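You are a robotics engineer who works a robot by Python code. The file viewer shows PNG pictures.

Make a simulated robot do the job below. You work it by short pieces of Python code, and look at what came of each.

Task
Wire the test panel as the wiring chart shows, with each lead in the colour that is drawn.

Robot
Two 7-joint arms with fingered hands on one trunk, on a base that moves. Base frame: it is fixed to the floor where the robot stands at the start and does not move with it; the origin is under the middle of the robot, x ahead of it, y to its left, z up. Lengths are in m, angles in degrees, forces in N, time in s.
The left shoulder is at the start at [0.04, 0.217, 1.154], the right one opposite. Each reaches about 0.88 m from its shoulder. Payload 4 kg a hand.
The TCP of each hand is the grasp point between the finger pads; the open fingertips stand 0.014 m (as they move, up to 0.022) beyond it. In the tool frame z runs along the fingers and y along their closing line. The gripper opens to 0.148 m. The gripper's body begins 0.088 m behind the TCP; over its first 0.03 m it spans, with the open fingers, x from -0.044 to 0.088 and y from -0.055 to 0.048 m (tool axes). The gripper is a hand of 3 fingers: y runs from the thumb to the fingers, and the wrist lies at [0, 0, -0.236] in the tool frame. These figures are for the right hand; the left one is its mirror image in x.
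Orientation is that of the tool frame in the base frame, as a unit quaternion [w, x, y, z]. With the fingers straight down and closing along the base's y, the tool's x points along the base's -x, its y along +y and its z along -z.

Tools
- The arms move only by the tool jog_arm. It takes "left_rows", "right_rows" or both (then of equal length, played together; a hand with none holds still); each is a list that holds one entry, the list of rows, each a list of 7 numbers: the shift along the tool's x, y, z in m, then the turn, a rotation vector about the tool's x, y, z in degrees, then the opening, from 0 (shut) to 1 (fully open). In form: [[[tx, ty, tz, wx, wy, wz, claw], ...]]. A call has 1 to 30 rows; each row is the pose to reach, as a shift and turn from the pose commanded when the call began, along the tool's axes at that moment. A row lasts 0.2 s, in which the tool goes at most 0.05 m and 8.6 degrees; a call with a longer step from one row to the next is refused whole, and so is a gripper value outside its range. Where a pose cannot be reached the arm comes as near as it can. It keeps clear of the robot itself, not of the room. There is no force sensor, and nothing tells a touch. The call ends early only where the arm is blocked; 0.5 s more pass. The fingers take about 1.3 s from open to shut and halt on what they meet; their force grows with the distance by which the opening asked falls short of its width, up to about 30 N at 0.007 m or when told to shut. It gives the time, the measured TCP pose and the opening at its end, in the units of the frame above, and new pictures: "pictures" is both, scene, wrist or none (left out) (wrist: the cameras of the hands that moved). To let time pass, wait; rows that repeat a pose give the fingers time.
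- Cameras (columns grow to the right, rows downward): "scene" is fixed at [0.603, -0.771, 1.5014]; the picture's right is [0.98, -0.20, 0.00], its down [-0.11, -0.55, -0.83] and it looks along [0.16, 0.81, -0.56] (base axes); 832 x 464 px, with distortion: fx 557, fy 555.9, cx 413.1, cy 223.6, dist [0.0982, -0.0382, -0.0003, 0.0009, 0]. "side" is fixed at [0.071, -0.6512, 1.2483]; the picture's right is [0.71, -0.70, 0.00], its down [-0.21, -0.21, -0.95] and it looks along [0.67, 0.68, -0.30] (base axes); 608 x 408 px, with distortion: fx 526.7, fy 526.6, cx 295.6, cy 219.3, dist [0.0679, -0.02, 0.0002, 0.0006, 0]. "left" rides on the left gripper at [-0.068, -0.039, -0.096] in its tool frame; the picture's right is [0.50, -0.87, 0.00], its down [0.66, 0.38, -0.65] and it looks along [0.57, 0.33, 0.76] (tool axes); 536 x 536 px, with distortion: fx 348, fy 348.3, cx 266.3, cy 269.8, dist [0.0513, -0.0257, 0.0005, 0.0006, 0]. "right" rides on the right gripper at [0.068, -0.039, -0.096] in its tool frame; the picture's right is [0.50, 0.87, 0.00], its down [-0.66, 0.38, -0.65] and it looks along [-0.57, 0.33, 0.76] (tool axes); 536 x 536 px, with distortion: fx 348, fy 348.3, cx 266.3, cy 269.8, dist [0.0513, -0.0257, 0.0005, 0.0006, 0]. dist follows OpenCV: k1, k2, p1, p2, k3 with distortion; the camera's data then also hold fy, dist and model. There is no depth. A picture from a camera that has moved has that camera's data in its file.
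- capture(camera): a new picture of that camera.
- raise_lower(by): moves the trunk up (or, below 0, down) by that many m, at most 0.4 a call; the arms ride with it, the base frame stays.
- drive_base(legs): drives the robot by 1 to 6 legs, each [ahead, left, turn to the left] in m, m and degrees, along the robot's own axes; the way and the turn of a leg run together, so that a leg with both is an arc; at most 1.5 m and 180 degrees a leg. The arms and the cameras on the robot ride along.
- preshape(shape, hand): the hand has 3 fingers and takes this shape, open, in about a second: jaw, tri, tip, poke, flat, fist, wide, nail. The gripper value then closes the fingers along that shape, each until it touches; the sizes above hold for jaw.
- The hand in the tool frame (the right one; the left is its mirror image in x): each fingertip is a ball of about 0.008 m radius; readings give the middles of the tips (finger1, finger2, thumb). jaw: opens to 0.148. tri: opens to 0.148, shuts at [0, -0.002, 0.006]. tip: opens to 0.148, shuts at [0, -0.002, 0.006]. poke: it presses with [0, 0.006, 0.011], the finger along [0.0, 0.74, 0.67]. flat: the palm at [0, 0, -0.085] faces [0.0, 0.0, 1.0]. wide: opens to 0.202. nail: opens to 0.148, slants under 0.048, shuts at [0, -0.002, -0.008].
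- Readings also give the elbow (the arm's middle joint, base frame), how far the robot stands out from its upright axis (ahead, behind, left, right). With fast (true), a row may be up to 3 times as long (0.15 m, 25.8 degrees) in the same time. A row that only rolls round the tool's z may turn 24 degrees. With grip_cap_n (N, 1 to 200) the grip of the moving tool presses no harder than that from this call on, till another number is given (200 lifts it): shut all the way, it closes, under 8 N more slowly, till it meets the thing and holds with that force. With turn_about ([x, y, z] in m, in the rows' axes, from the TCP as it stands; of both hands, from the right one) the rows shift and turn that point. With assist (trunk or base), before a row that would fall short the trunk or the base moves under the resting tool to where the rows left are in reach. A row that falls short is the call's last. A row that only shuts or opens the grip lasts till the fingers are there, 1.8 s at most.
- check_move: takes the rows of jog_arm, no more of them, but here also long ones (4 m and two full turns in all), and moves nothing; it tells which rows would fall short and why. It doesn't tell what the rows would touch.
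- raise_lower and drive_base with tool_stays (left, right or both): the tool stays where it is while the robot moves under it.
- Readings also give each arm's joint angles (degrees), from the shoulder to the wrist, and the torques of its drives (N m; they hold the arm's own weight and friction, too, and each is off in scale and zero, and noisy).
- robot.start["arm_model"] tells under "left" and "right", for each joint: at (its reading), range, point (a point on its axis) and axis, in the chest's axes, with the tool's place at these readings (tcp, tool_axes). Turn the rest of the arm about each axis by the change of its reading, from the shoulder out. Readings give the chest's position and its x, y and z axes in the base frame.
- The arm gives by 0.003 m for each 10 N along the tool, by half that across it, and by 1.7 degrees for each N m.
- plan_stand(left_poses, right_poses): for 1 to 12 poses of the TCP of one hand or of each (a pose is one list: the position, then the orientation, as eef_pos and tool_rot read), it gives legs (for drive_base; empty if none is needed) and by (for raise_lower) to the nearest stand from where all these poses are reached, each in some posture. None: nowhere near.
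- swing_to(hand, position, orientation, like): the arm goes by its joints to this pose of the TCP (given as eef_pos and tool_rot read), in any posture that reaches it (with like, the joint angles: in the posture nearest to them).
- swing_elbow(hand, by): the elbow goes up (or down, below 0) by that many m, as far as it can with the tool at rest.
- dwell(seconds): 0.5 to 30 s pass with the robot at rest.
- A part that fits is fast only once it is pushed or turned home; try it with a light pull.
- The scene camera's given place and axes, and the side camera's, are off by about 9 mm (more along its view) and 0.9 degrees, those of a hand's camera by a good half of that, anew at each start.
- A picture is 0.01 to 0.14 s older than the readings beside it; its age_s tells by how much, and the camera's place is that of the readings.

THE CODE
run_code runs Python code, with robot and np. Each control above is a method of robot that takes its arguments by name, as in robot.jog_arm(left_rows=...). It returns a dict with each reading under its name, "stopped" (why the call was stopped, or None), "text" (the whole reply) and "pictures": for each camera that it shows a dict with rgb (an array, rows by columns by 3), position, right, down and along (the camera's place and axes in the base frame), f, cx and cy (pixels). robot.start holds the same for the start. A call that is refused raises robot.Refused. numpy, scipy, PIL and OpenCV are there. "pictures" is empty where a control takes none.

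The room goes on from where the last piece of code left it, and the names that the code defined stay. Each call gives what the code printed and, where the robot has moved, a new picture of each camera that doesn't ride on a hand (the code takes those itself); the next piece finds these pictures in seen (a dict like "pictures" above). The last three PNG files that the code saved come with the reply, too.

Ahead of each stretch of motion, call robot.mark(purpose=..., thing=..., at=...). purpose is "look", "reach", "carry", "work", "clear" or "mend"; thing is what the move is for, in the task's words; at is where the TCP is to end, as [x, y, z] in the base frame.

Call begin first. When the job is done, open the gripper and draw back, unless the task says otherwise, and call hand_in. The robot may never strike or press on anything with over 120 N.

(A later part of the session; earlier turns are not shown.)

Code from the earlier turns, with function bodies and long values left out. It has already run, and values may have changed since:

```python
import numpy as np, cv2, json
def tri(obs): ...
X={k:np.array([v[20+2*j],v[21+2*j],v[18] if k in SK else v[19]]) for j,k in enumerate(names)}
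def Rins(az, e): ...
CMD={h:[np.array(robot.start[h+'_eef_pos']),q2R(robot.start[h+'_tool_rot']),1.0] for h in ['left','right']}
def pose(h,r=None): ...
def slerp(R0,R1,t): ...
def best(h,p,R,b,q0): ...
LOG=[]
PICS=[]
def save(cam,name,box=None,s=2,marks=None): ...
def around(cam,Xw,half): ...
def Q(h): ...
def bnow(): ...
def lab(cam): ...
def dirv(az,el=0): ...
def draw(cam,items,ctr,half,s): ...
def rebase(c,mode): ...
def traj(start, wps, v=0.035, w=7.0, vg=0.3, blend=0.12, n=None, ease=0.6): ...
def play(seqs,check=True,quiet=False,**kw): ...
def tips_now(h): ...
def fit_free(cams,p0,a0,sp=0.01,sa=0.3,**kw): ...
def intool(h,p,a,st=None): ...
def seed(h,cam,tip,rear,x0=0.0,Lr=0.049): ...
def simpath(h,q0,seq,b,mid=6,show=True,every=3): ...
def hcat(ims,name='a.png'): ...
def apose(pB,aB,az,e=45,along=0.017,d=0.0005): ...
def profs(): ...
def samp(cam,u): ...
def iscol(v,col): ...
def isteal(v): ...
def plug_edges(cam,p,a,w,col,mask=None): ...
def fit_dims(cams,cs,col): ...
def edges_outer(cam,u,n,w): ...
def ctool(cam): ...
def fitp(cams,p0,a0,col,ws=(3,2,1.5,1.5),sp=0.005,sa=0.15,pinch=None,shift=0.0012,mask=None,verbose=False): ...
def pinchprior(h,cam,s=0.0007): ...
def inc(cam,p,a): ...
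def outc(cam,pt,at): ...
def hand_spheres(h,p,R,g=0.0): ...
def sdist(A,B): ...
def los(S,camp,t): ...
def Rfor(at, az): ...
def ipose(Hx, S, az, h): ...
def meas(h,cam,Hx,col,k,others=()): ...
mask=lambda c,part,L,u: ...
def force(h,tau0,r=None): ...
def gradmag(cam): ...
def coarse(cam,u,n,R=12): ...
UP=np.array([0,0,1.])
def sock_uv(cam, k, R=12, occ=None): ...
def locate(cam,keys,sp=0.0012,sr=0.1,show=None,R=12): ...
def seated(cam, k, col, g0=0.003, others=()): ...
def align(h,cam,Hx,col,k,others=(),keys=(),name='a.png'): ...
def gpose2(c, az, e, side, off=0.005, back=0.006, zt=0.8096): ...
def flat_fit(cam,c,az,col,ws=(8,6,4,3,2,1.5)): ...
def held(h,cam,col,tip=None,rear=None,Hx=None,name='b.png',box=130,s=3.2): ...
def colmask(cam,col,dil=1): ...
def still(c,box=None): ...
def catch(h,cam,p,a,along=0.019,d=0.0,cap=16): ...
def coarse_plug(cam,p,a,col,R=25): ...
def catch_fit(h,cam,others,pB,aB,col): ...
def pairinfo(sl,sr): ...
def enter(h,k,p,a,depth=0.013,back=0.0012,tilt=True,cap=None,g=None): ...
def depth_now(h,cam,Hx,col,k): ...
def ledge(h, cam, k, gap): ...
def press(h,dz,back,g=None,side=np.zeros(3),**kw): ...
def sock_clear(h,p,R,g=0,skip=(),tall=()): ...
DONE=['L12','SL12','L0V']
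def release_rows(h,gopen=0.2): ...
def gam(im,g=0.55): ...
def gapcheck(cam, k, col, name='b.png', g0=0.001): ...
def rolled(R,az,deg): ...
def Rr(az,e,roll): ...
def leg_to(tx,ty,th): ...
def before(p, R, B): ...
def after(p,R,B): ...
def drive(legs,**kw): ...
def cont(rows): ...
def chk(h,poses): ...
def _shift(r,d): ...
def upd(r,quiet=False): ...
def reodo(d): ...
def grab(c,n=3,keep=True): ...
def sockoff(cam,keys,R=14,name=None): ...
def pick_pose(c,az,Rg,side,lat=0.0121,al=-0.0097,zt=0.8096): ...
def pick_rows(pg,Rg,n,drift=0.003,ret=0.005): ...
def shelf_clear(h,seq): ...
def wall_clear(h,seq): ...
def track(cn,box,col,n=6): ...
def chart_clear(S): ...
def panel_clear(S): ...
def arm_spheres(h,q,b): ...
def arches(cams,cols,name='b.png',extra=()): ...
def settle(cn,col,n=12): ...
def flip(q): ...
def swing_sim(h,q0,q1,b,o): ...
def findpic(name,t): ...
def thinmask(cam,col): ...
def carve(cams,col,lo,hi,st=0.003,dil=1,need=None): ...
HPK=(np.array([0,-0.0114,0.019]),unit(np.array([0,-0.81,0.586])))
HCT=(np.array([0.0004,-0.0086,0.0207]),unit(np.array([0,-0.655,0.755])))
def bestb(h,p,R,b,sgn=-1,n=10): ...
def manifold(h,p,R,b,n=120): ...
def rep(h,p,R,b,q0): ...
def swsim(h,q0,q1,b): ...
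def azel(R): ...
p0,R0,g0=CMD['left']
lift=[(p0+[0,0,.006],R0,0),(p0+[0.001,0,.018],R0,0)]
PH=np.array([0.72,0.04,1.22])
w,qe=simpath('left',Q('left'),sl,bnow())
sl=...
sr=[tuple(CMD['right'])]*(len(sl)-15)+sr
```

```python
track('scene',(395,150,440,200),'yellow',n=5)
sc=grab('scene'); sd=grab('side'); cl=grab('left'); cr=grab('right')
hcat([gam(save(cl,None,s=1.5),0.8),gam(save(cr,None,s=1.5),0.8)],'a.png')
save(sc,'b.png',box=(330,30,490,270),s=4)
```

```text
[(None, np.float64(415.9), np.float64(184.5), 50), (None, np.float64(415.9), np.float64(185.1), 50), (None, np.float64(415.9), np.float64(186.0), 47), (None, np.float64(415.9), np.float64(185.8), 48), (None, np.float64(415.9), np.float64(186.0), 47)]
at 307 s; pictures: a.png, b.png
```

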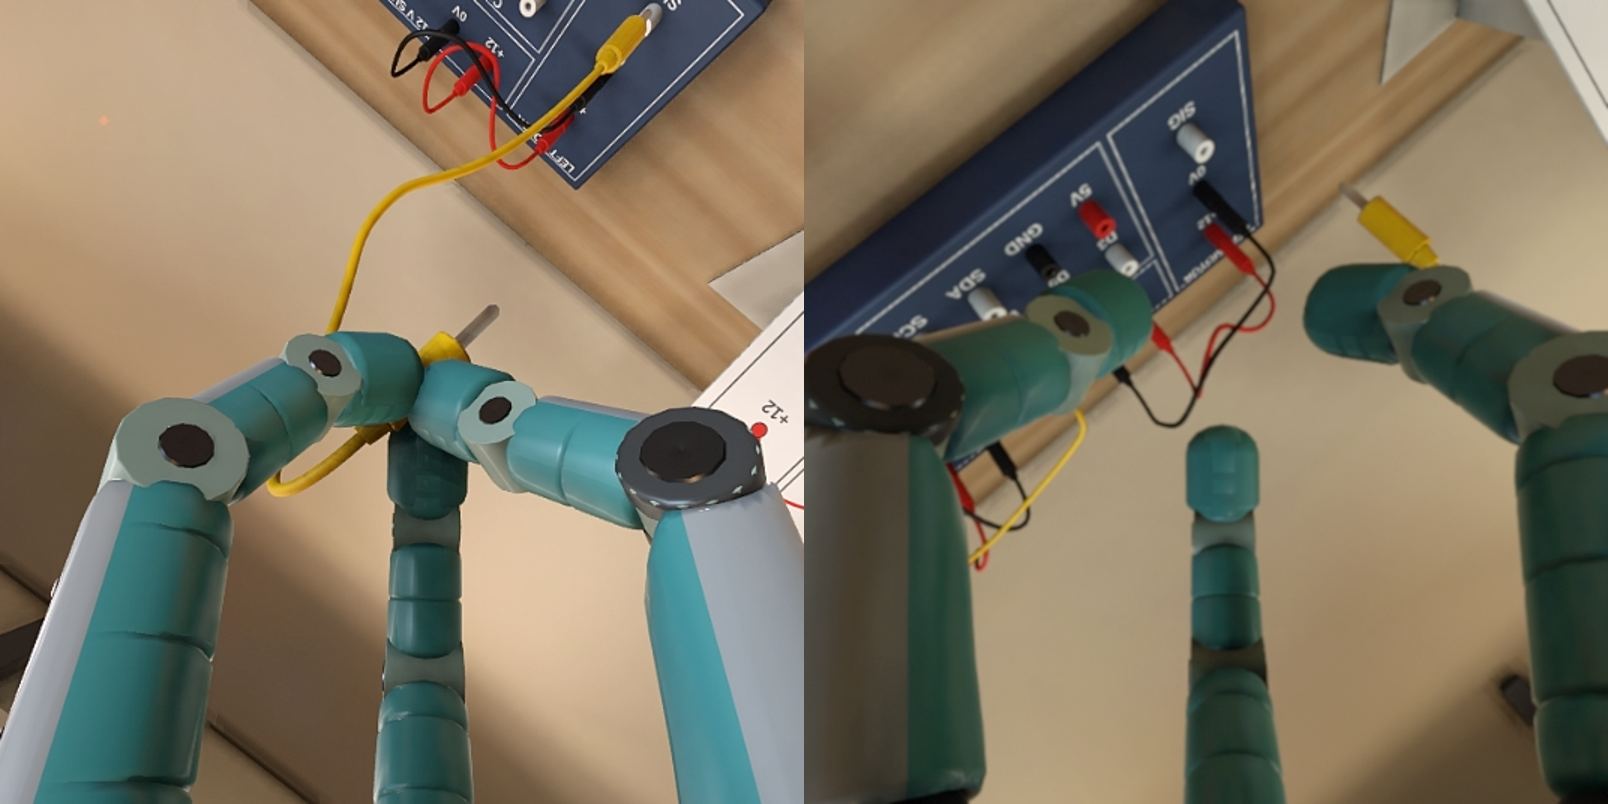

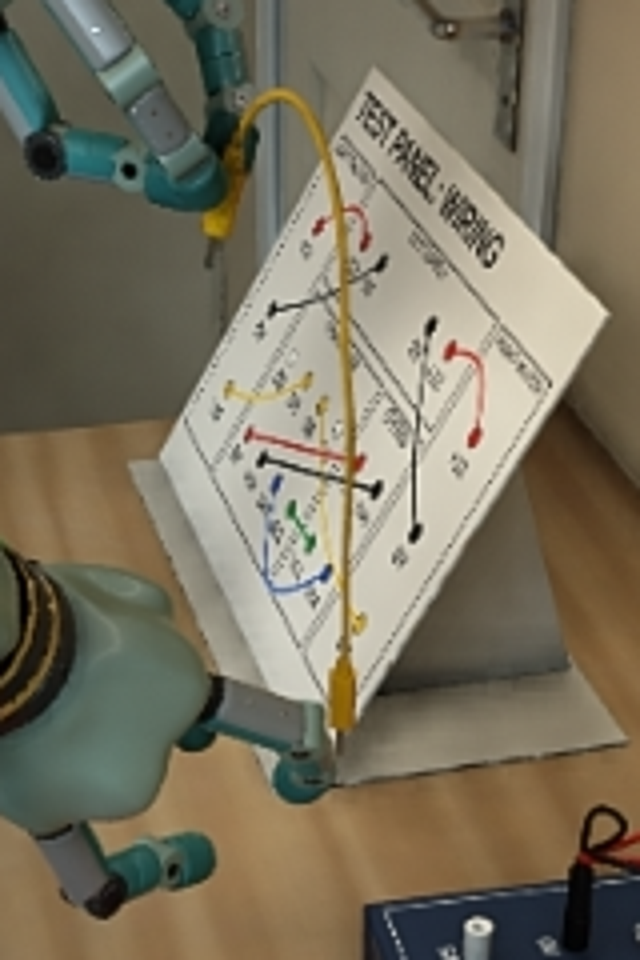

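```python
sc=grab('scene'); cl=grab('left'); cr=grab('right')
c3=tri([(sc,np.array([415.5,204.5])),(cl,np.array([416.,25])),(cr,np.array([390.5,150]))]); print(c3)
aB=np.array([0,0,-1.]); pB,aB,of=fitp([cr,sc,cl],c3+aB*.013,aB,'yellow',ws=(4,3,2,1.5,1.5),verbose=True); print(pB,aB)
hcat([draw(c,[('plug',pB+o,aB)],pB-aB*.008,hh,200/hh) for c,o,hh in zip([cr,sc,cl],of,[50,20,35])],'a.png')
HxL=held('left',cl,'yellow',tip=(331,204),rear=(243,290))
```

```text
[0.7708 0.0179 0.9918]
  n [118, 47, 110] sd mm [0.75 0.45 0.3 ] deg [0.3 0.2] nuis [-0.    0.   -0.36 -0.12 -0.34 -0.27  0.99 -0.06  0.14]
[0.7711 0.0175 0.9806] [-0.0195 -0.0061 -0.9998]
world [ 0.792  -0.0027  1.1739] [ 0.49  -0.295 -0.82 ] | in hand [-1.4 31.9 90.1] [-0.012 -0.123  0.992] theta 7 pinch above shoulder 83.2 axis beyond tips 41.8
at 307 s; pictures: a.png, b.png
```

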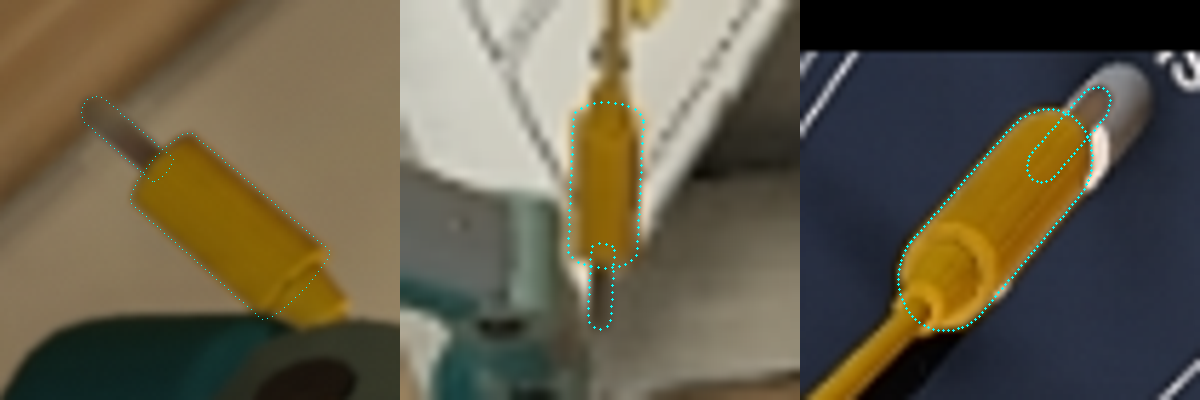

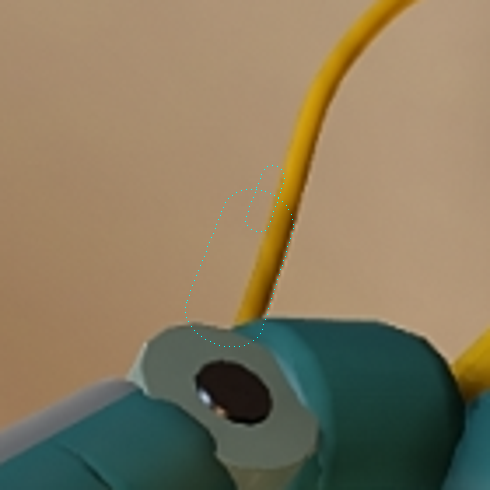

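```python
HxL=held('left',cl,'yellow',Hx=HPK)
HxL=held('left',cl,'yellow',Hx=HxL)
p,a=outc(cl,*HxL); p,a,of=fitp([cl,sc],p,a,'yellow',pinch=pinchprior('left',cl),shift=0.002,verbose=True); print(inc(cl,p,a))
hcat([draw(sc,[('plug',p+of[1],a)],p,25,10),draw(cl,[('plug',p,a)],p-a*.008,90,3.5)],'a.png')
```

```text
world [0.7222 0.0381 1.197 ] [-0.218  0.104 -0.97 ] | in hand [ -0.6 -12.7  18.8] [-0.018 -0.828  0.561] theta 56 pinch above shoulder 20.3 axis beyond tips 6.1
world [0.7222 0.0381 1.197 ] [-0.218  0.104 -0.97 ] | in hand [ -0.6 -12.7  18.8] [-0.018 -0.828  0.561] theta 56 pinch above shoulder 20.3 axis beyond tips 6.1
  n [78, 50] sd mm [0.8  0.11 0.48] deg [0.6 0.3] nuis [ 0.    0.   -0.28  0.3   1.37 -0.16]
(array([-0.0005, -0.0127,  0.0191]), array([-0.0199, -0.8309,  0.5561]))
at 307 s; pictures: b.png, a.png
```

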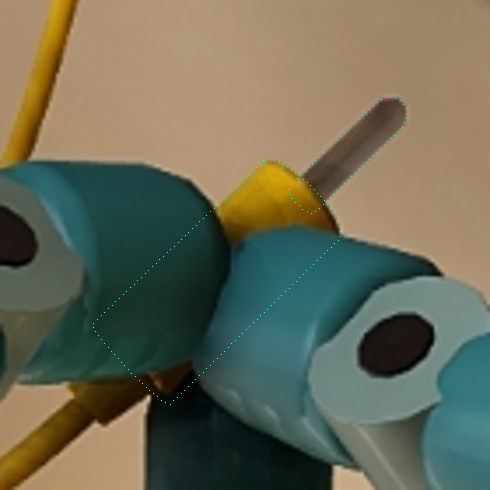

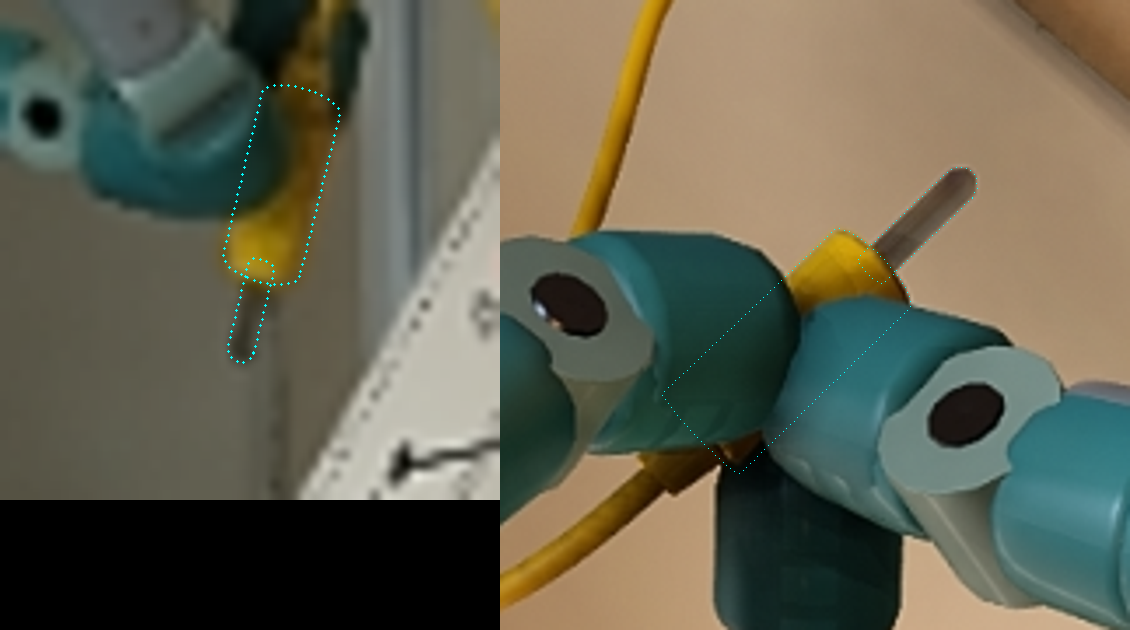

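```python
pc,Rc=apose(pB,aB,38,45,along=0.0195); fw=dirv(38)
print(pc)
wp=[(pc-fw*0.04+[0,0,.003],Rc,0.28),(pc-fw*0.012,Rc,0.28)]
seq=traj(tuple(CMD['right']),wp,v=0.025); print(len(seq),simpath('right',Q('right'),seq,bnow(),show=False)); pairinfo([tuple(CMD['left'])],seq)
robot.mark(purpose='reach',thing='free plug of the yellow lead',at=[float(v) for v in pc])
play({'right':seq})
cr=grab('right'); sc=grab('scene'); cl=grab('left')
p,a=catch_fit('right',cr,[cl],pB,aB,'yellow')
hcat([gam(save(cr,None,s=1.5),0.8),save(sc,None,box=(350,120,470,260),s=5)],'a.png')
```

```text
[0.764  0.0117 0.9996]
5 (np.float64(15.899049662657035), array([ 45.2641,  27.8141, -42.3619, 117.73  ,  72.6901, -99.3795,  52.2339]))
hand gap 0.093 span [0.23, 0.22, 0.23]
right t 309.0 p [0.7548 0.0037 0.9989] err mm [ 0.3 -0.6 -0.7] deg 0.16 gap 0.0402 q [  45.   28.  -41.  118.   73. -100.   52.] elb [np.float64(0.4896851771568277), np.float64(-0.2985188770490015), np.float64(1.0224)]
   tips [[0.0243, 0.0148, 0.0059], [-0.0249, 0.014, 0.0053], [-0.0001, -0.0276, 0.0062]] tau [15.34, 1.73, 7.27, 1.06, -0.29, 0.33, -0.07]
  n [161, 95] sd mm [0.62 0.12 0.23] deg [0.6 0.1] nuis [-0.    0.   -0.5   0.31  0.48  0.06]
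plug [0.7711 0.0186 0.9823] [-0.003 -0.002 -1.   ] in hand [ 1.8  3.9 27.8]
at 309 s; pictures: scene, side, b.png, a.png
```

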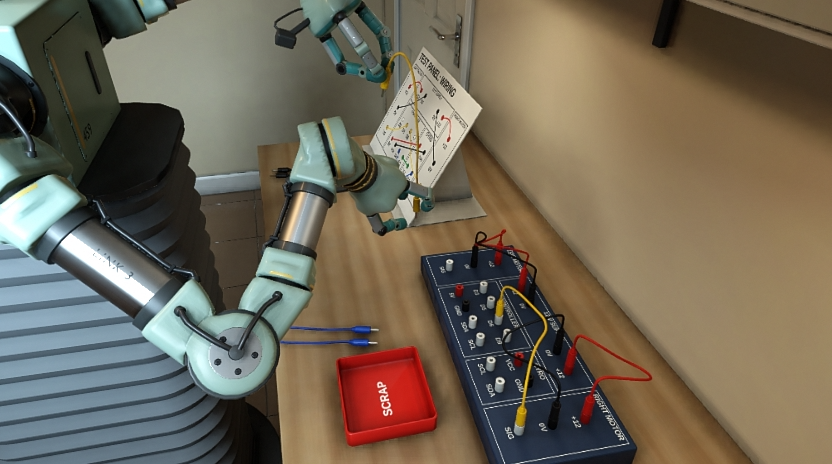

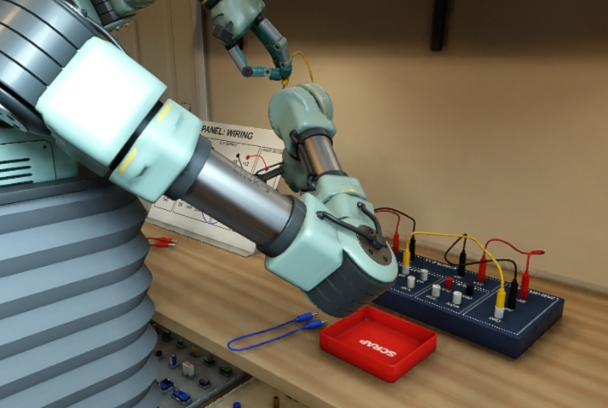

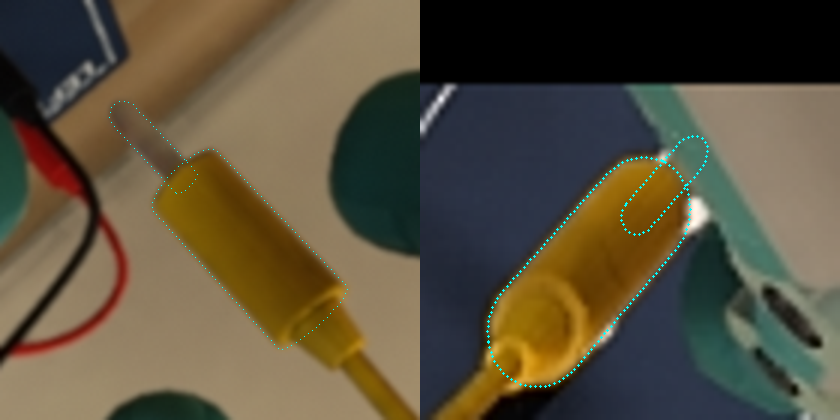

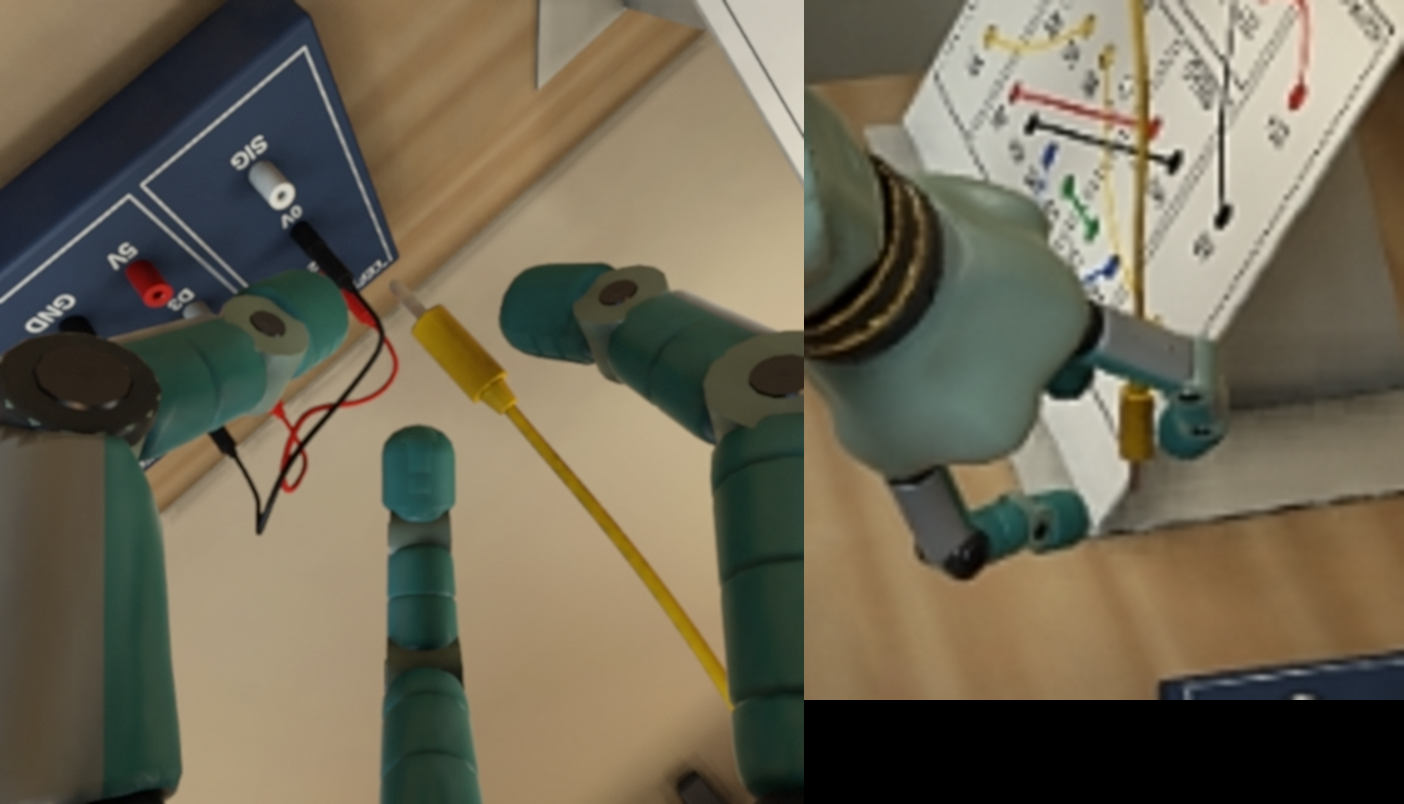

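```python
p2,a2=catch_fit('right',cr,[sc,cl],p,a,'yellow')
print((p2-p)*1e3)
if np.linalg.norm(p2-p)<0.002:
    catch('right',cr,p2,a2,along=0.0195,d=-0.0005)
    cr=grab('right'); HxR=held('right',cr,'yellow',Hx=HCT,name='a.png')
```

```text
n [159, 43, 94] sd mm [0.55 0.11 0.2 ] deg [0.5 0.1] nuis [ 0.    0.   -0.37  1.13  1.05 -0.16  0.59 -0.05  0.09]
plug [0.7718 0.0187 0.982 ] [-0.005 -0.002 -1.   ] in hand [ 1.5  4.1 28.4]
[ 0.6656  0.1056 -0.2341]
move [10.5 10.1  1.8]
right t 312.3 p [0.7658 0.0127 1.0009] err mm [ 0.8 -1.8 -0.5] deg 0.16 gap 0.0168 q [  46.   26.  -42.  116.   72. -100.   51.] elb [np.float64(0.5020851771568277), np.float64(-0.2913188770490015), np.float64(1.0243)]
   tips [[0.0091, 0.0027, 0.0029], [-0.0111, 0.0037, 0.0028], [0.0004, -0.0077, 0.0007]] tau [15.8, 0.73, 7.06, 1.9, -0.14, 0.25, 0.09]
world [0.7744 0.0182 0.9785] [ 0.052  0.059 -0.997] | in hand [-0.1 -8.2 22.3] [ 0.016 -0.651  0.759] theta 41 pinch above shoulder 22.2 axis beyond tips 4.0
at 312 s; pictures: scene, side, b.png, a.png
```

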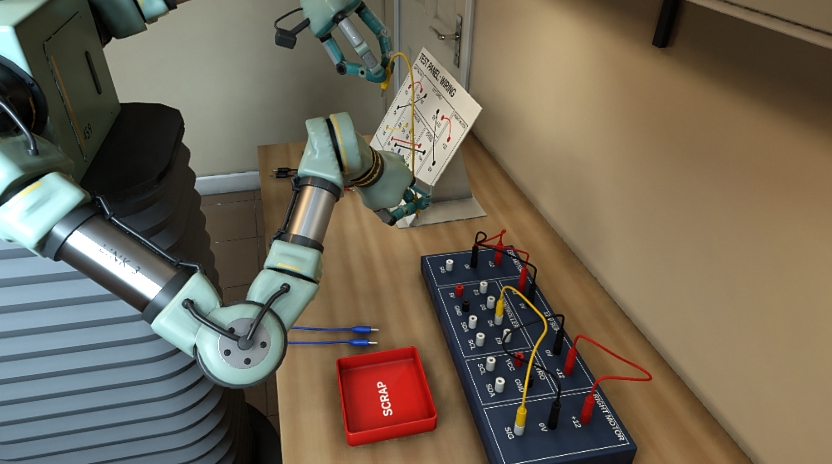

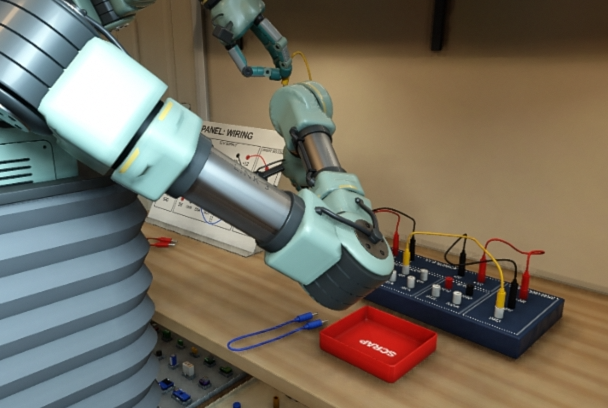

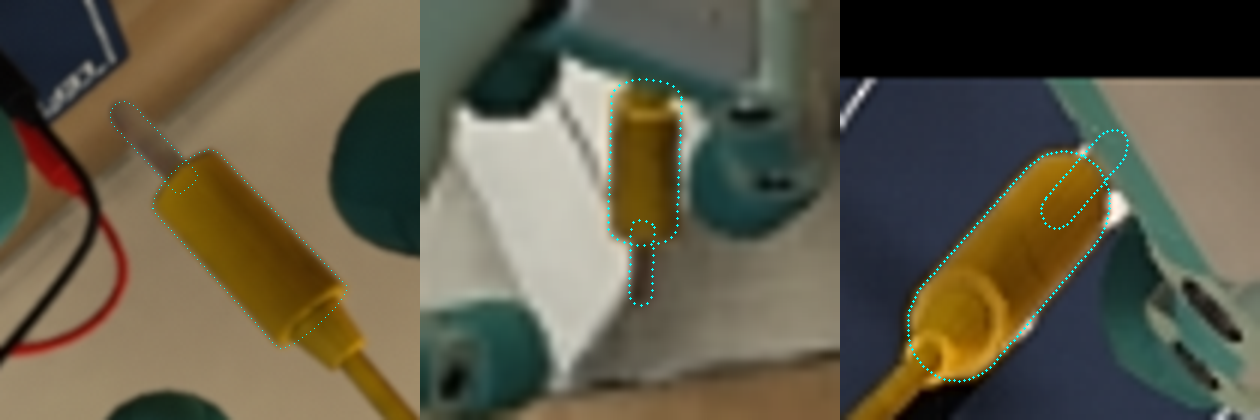

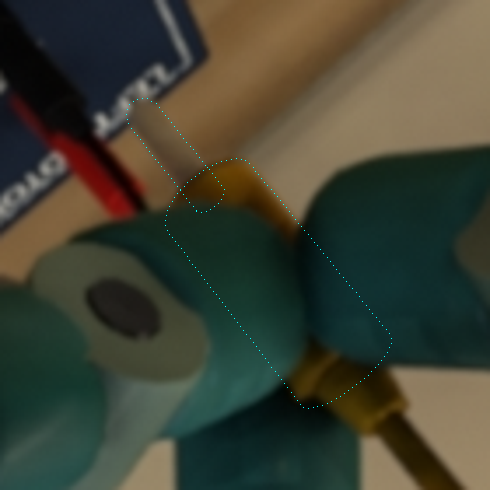

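```python
def plug_clear(h,p,R,g,keys):
    S=hand_spheres(h,p,R,g); out=[]
    for k in keys:
        d=np.hypot(*(S[:,:2]-X[k][:2]).T)
        body=np.hypot(np.maximum(d-0.006,0),np.maximum(S[:,2]-0.886,0))-S[:,3]; cone=np.hypot(np.maximum(d-0.004,0),np.maximum(S[:,2]-0.893,0))-S[:,3]
        cab=np.hypot(np.maximum(d-0.002,0),np.maximum(S[:,2]-0.925,0))-S[:,3]
        out.append((k,round(float(min(body.min(),cone.min()))*1e3,1),round(float(cab.min())*1e3,1)))
    return out
for az in (-10,-5,0,5,10,15,20,25):
    p,R=ipose(HxR,X['D5'],az,-0.019); m,q=best('right',p,R,bnow(),Q('right'))
    print(az,round(m),sock_clear('right',p,R,0,skip=['D5']),plug_clear('right',p,R,0,['D6']),plug_clear('right',p+[0,0,.008],R,0.18,['D6']))
sc=grab('scene'); sd=grab('side')
G=arches([sc,sd,cr,PICS[-8] if False else [c for c in PICS if c.name=='left'][-1]],['red','black','yellow'],extra=[hand_spheres('right',*ipose(HxR,X['D5'],5,0))])
```

```text
-10 40 ([(0.0029, 'GND'), (0.0185, 'V5')], 0.0182) [('D6', 9.4, 7.8)] [('D6', 5.3, 2.1)]
-5 42 ([(0.0023, 'GND'), (0.0216, 'D3')], 0.0182) [('D6', 8.4, 5.3)] [('D6', 4.5, -0.4)]
0 44 ([(0.0021, 'GND'), (0.0217, 'D3')], 0.0182) [('D6', 7.5, 2.4)] [('D6', 4.1, -3.3)]
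5 45 ([(0.0022, 'GND'), (0.0219, 'D3')], 0.0182) [('D6', 6.9, -1.0)] [('D6', 4.2, -5.8)]
10 46 ([(0.0027, 'GND'), (0.019, 'SDA')], 0.0182) [('D6', 6.1, -4.4)] [('D6', 4.6, -7.4)]
15 48 ([(0.0038, 'GND'), (0.0154, 'SDA')], 0.0182) [('D6', 5.7, -7.8)] [('D6', 5.4, -6.8)]
20 48 ([(0.0054, 'GND'), (0.0118, 'SDA')], 0.0182) [('D6', 5.6, -11.3)] [('D6', 6.6, -5.5)]
25 49 ([(0.0075, 'GND'), (0.0087, 'SDA')], 0.0182) [('D6', 5.9, -12.0)] [('D6', 8.1, -5.0)]
at 312 s; pictures: b.png
```

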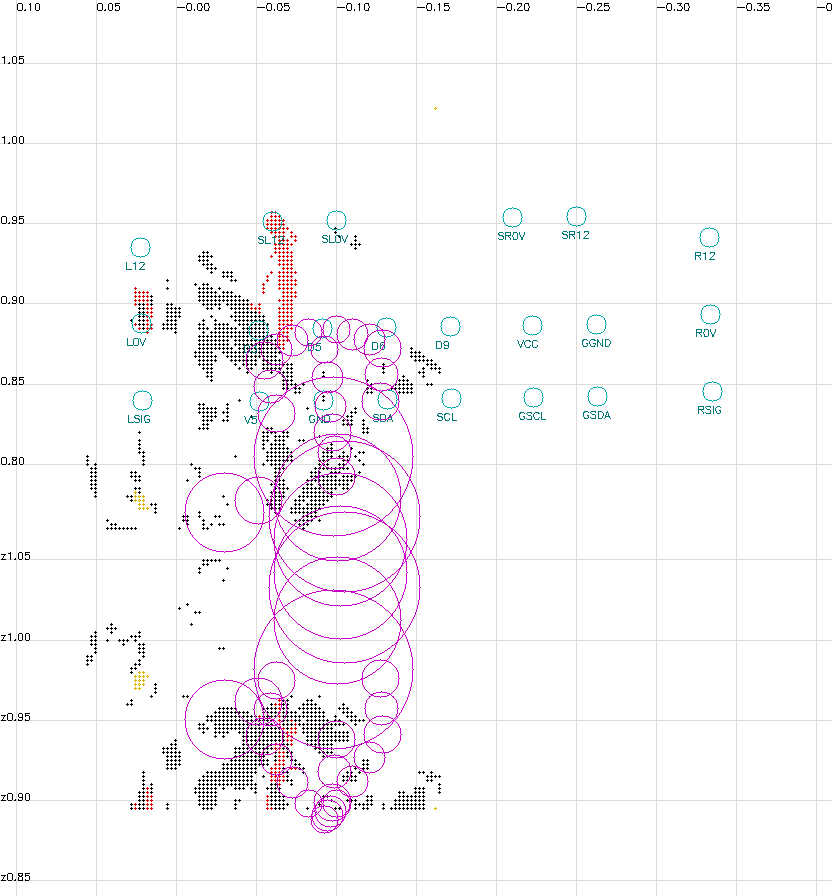

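```python
azD=15
pD,RD=ipose(HxR,X['D5'],azD,0.014); fw=dirv(azD)
pS,RS=ipose(HxL,X['LSIG'],-35,0.014)
pW=pS+np.array([-0.025,0.03,0.03])
N=20
sr=traj(tuple(CMD['right']),[(pD-fw*0.07+[0,0,.02],RD,CMD['right'][2]),(pD,RD,CMD['right'][2])],n=N)
sl=traj(tuple(CMD['left']),[(np.array([0.745,0.085,1.06]),slerp(CMD['left'][1],RS,0.6),0),(pW,RS,0)],n=N)
pairinfo(sl,sr); print(simpath('right',Q('right'),sr,bnow(),every=6)[0],simpath('left',Q('left'),sl,bnow(),every=6)[0])
print(min(chart_clear(hand_spheres('left',*x)) for x in sl),min(panel_clear(hand_spheres('right',*x)) for x in sr), pD,pW)
print([sock_clear('right',*x,tall=DONE)[0][0] for x in sr[-8:]])
print(los(hand_spheres('right',pD,RD),sc.p,X['D5']),los(hand_spheres('right',pD,RD),sd.p,X['D5']))
```

```text
hand gap 0.052 span [0.22, 0.21, 0.2, 0.2, 0.2, 0.21, 0.2, 0.19, 0.18, 0.17]
0 [ 46.  26. -42. 115.  72. -99.  51.] e 0.0 tcp [0.77 0.01 1.  ] wr [ 0.63 -0.09  1.17] el [ 0.5  -0.29  1.02]
6 [ 43.  29. -41. 112.  67. -97.  54.] e 0.0 tcp [ 0.79 -0.04  0.97] wr [ 0.64 -0.12  1.14] el [ 0.48 -0.31  1.02]
12 [ 41.  31. -40. 104.  60. -93.  55.] e 0.0 tcp [ 0.82 -0.1   0.93] wr [ 0.67 -0.15  1.11] el [ 0.47 -0.32  1.01]
18 [ 46.  25. -42.  89.  56. -85.  47.] e 0.0 tcp [ 0.87 -0.09  0.91] wr [ 0.72 -0.13  1.09] el [ 0.5  -0.29  1.02]
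19 [ 46.  25. -42.  88.  56. -84.  47.] e 0.0001 tcp [ 0.88 -0.09  0.91] wr [ 0.73 -0.13  1.09] el [ 0.5  -0.28  1.02]
0 [102.  22. -76. 114. 100. -99.  94.] e 0.0 tcp [0.72 0.04 1.21] wr [0.58 0.12 1.39] el [0.58 0.39 1.32]
6 [ 88.  28. -77. 121.  81. -93.  90.] e 0.0 tcp [0.73 0.07 1.13] wr [0.59 0.16 1.29] el [0.57 0.43 1.24]
12 [ 69.  31. -78. 117.  56. -77.  76.] e 0.0 tcp [0.77 0.07 1.02] wr [0.61 0.18 1.17] el [0.55 0.45 1.13]
18 [ 60.  27. -78. 103.  40. -60.  66.] e 0.0 tcp [0.8  0.06 0.95] wr [0.65 0.17 1.08] el [0.53 0.43 1.08]
19 [ 59.  27. -78. 102.  39. -58.  65.] e 0.0 tcp [0.81 0.06 0.94] wr [0.65 0.17 1.07] el [0.53 0.42 1.08]
29.31991344956579 21.665727581615727
0.1451 0.05 [ 0.8763 -0.0936  0.9122] [0.8079 0.056  0.9411]
[(0.0565, 'GND'), (0.05, 'GND'), (0.0416, 'D6'), (0.0339, 'D6'), (0.0284, 'D6'), (0.0252, 'D6'), (0.024, 'D6'), (0.024, 'D6')]
0.019458024273092518 0.020976545695811824
at 312 s; pictures: none, as the robot has not moved
```

```python
robot.mark(purpose='carry',thing='yellow lead to D5',at=[float(v) for v in pD])
play({'left':sl,'right':sr})
cr=grab('right'); sc=grab('scene'); sd=grab('side'); cl=grab('left')
hcat([gam(save(cr,None,s=1.5),0.7),gam(save(cl,None,s=1.5),0.7)],'b.png')
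hcat([save(c,None,box=around(c,X['D5']+[0,0,.03],70),s=5) for c in (sc,sd)],'c.png')
```

```text
left t 317.6 p [0.8068 0.0564 0.9405] err mm [-1.1  0.4 -0.6] deg 0.36 gap 0.0172 q [ 59.  27. -77. 103.  39. -61.  65.] elb [np.float64(0.5314851771568276), np.float64(0.4252811229509985), np.float64(1.0705)]
   tips [[-0.0102, -0.0002, 0.0025], [0.0093, 0.0015, 0.0022], [0.0004, -0.0065, 0.0003]] tau [11.34, 0.05, 8.44, 2.37, -0.55, 0.05, 0.16]
right t 317.6 p [ 0.8778 -0.0943  0.9124] err mm [ 1.5 -0.7  0.2] deg 0.27 gap 0.013 q [ 45.  24. -39.  89.  55. -86.  45.] elb [np.float64(0.49888517715682773), np.float64(-0.2820188770490015), np.float64(1.0142)]
   tips [[0.0098, 0.0016, 0.0035], [-0.0112, 0.0024, 0.0038], [0.0, -0.0072, 0.002]] tau [17.35, 2.47, 7.16, 2.6, -0.25, 0.27, 0.07]
at 318 s; pictures: scene, side, b.png, c.png
```

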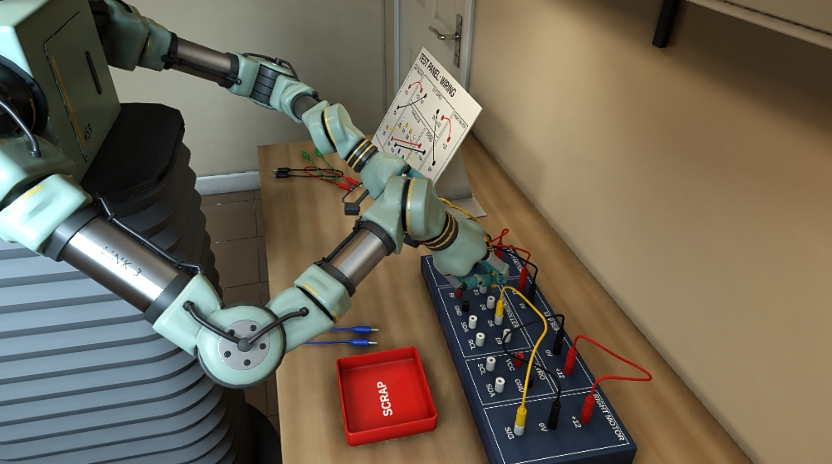

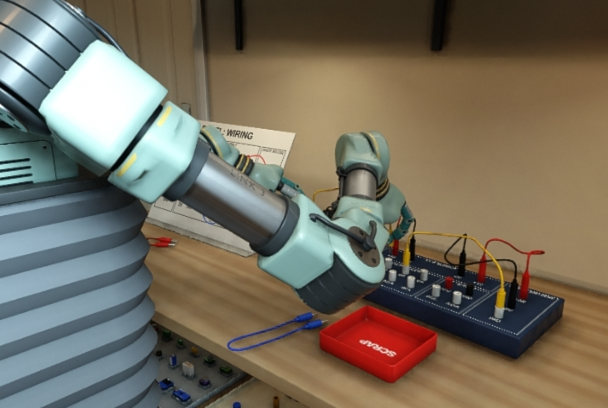

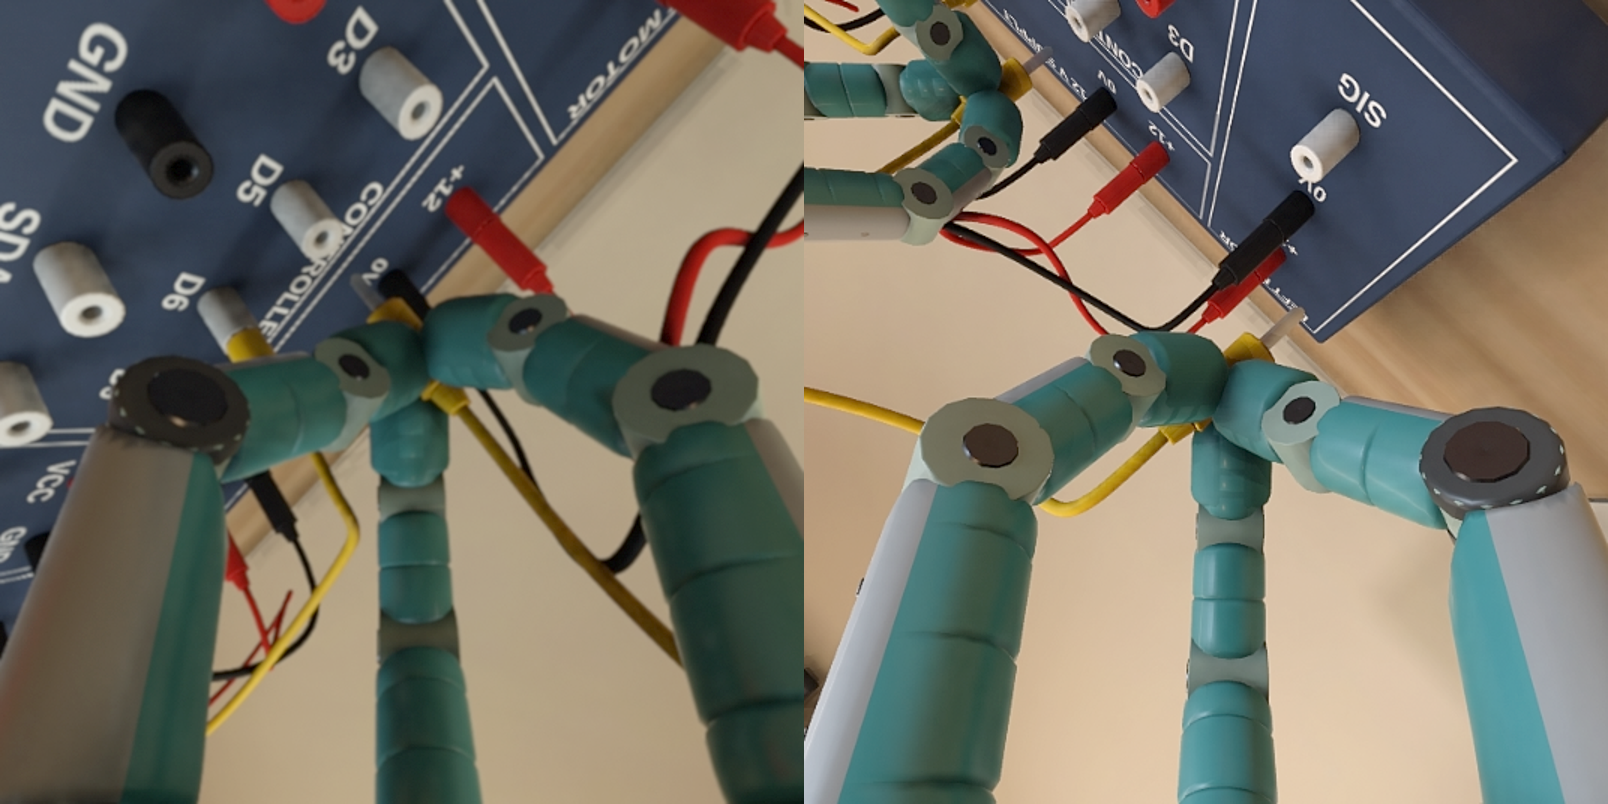

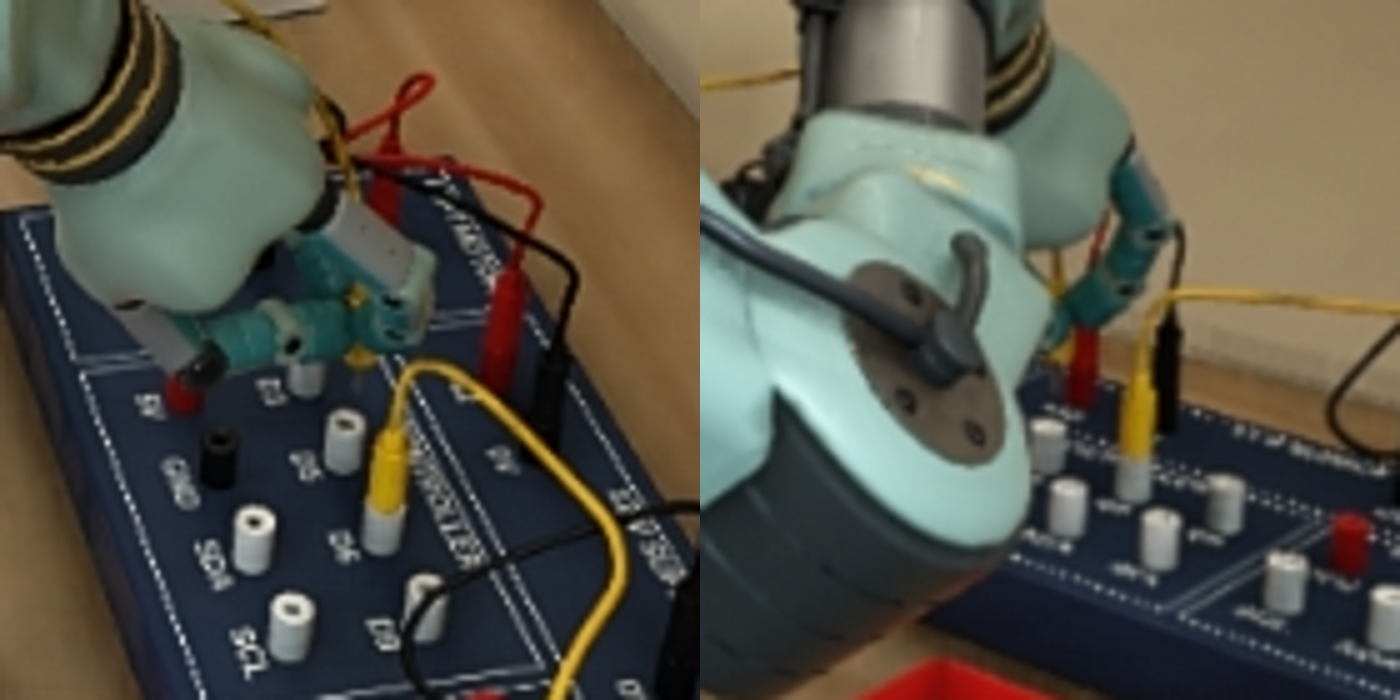

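```python
locate(sc,['D5'],sp=0.0008,sr=0.02,R=3); locate(cl,['D3','LSIG'])
p,a,Hn=align('right',cr,HxR,'yellow','D5',others=(sc,cl),keys=['D3','SDA'])
hcat([gam(draw(cr,[('plug',p,a),('sock',X['D5'],UP)],p,90,3.3),0.7),draw(cl,[('plug',p,a),('sock',X['D5'],UP)],p,50,6)],'b.png')
```

```text
locate [-0.1 -0.2  0. ] [ 0. -0. -0.] res [-0.  -0.1]
locate [-0.7  0.1  0.7] [-0.02 -0.   -0.01] res [ 0.1  0.1 -0.4 -0.4]
locate [ 1.  -0.8  1.1] [0.01 0.02 0.01] res [ 0.  -0.1 -0.1  0.2  0.3 -0.2]
own  tip [ 3.5 -0.5 12.6] axis [ 0.007  0.    -1.   ]
  n [73, 16, 63] sd mm [0.44 0.15 0.22] deg [0.6 0.3] nuis [ 0.   -0.   -0.08  0.03  0.05 -0.08 -0.36 -0.17 -0.1 ]
all  tip [ 2.8 -0.4 13.1] axis [ 0.023 -0.007 -1.   ]
in hand [ 0.1 -8.2 23.1] [ 0.001 -0.639  0.769] theta 40 moved [ 0.2 -0.   0.8] turned 1.2
at 318 s; pictures: a.png, b.png
```

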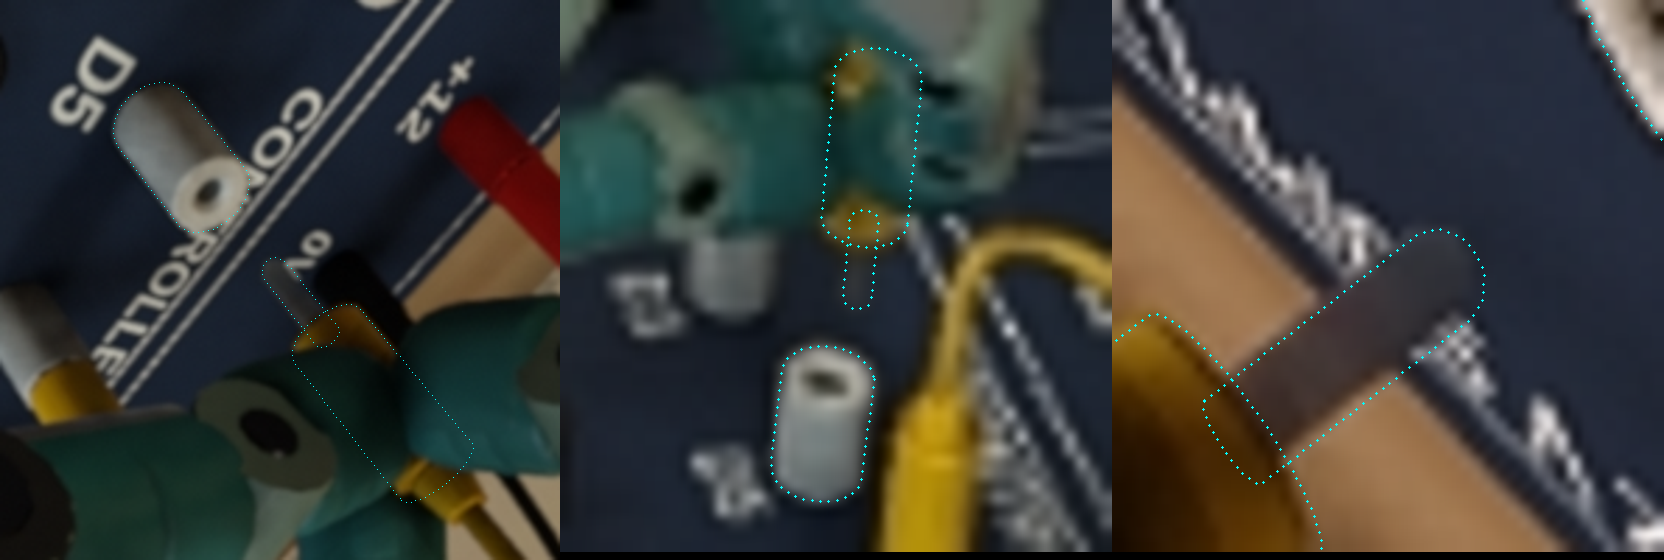

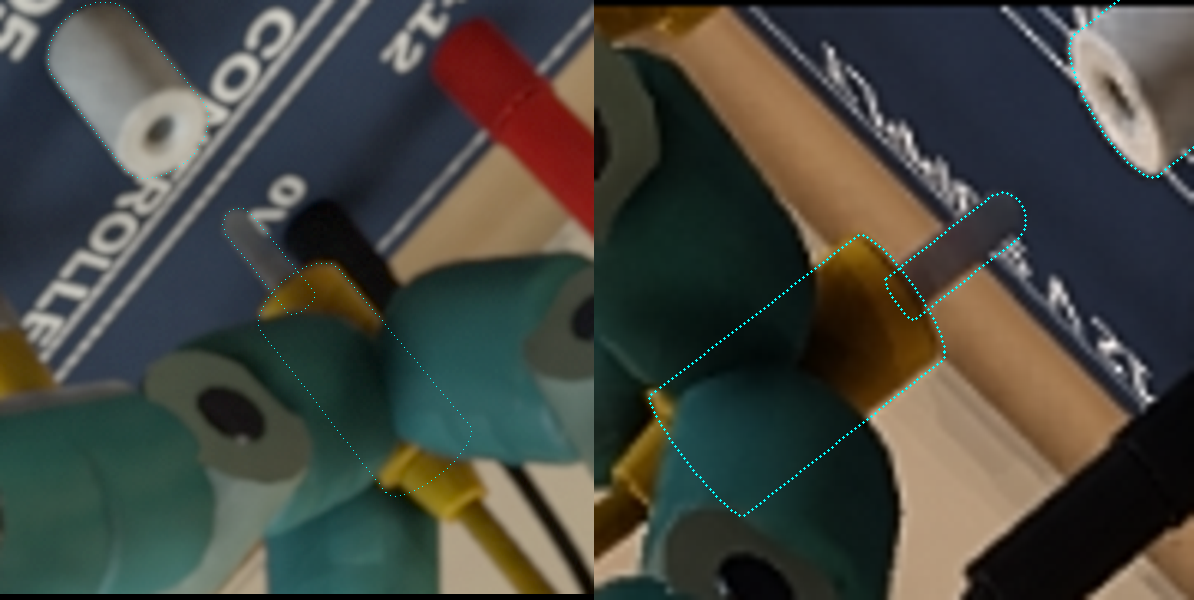

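```python
HxR=Hn
robot.mark(purpose='work',thing='yellow plug into D5',at=[float(v) for v in ipose(HxR,X['D5'],azD,-0.016)[0]])
enter('right','D5',p,a,depth=0.0135)
cr=grab('right'); p,a,Hn=depth_now('right',cr,HxR,'yellow','D5'); cl=grab('left'); sc=grab('scene')
hcat([gam(draw(cr,[('plug',p,a),('sock',X['D5'],UP)],p,70,4),0.7),gam(save(cl,None,box=around(cl,X['D5']+[0,0,.008],50),s=5.6),0.7),gam(save(sc,None,box=around(sc,X['D5']+[0,0,.008],28),s=10),0.7)],'a.png')
```

```text
right t 319.5 p [ 0.8737 -0.0939  0.8891] err mm [ 0.7 -0.1  3.5] deg 0.57 gap 0.0127 q [ 42.  24. -39.  88.  52. -82.  44.] elb [np.float64(0.4880851771568277), np.float64(-0.2803188770490015), np.float64(1.0038)]
   tips [[0.0098, 0.0016, 0.0035], [-0.0112, 0.0024, 0.0038], [0.001, -0.0057, 0.0005]] tau [13.84, 2.3, 5.18, 1.0, -0.02, -0.24, 0.07]
force [-0.6 -0.3  5.9]
locate [ 1.7 -1.  -0.1] [0.01 0.02 0.  ] res [ 0.1 -0.1]
shoulder-sock [ 0.7 -0.3  6. ] axis [ 0.041 -0.002 -0.999] slid [-0.5  1.8  1.1]
at 320 s; pictures: scene, side, a.png
```

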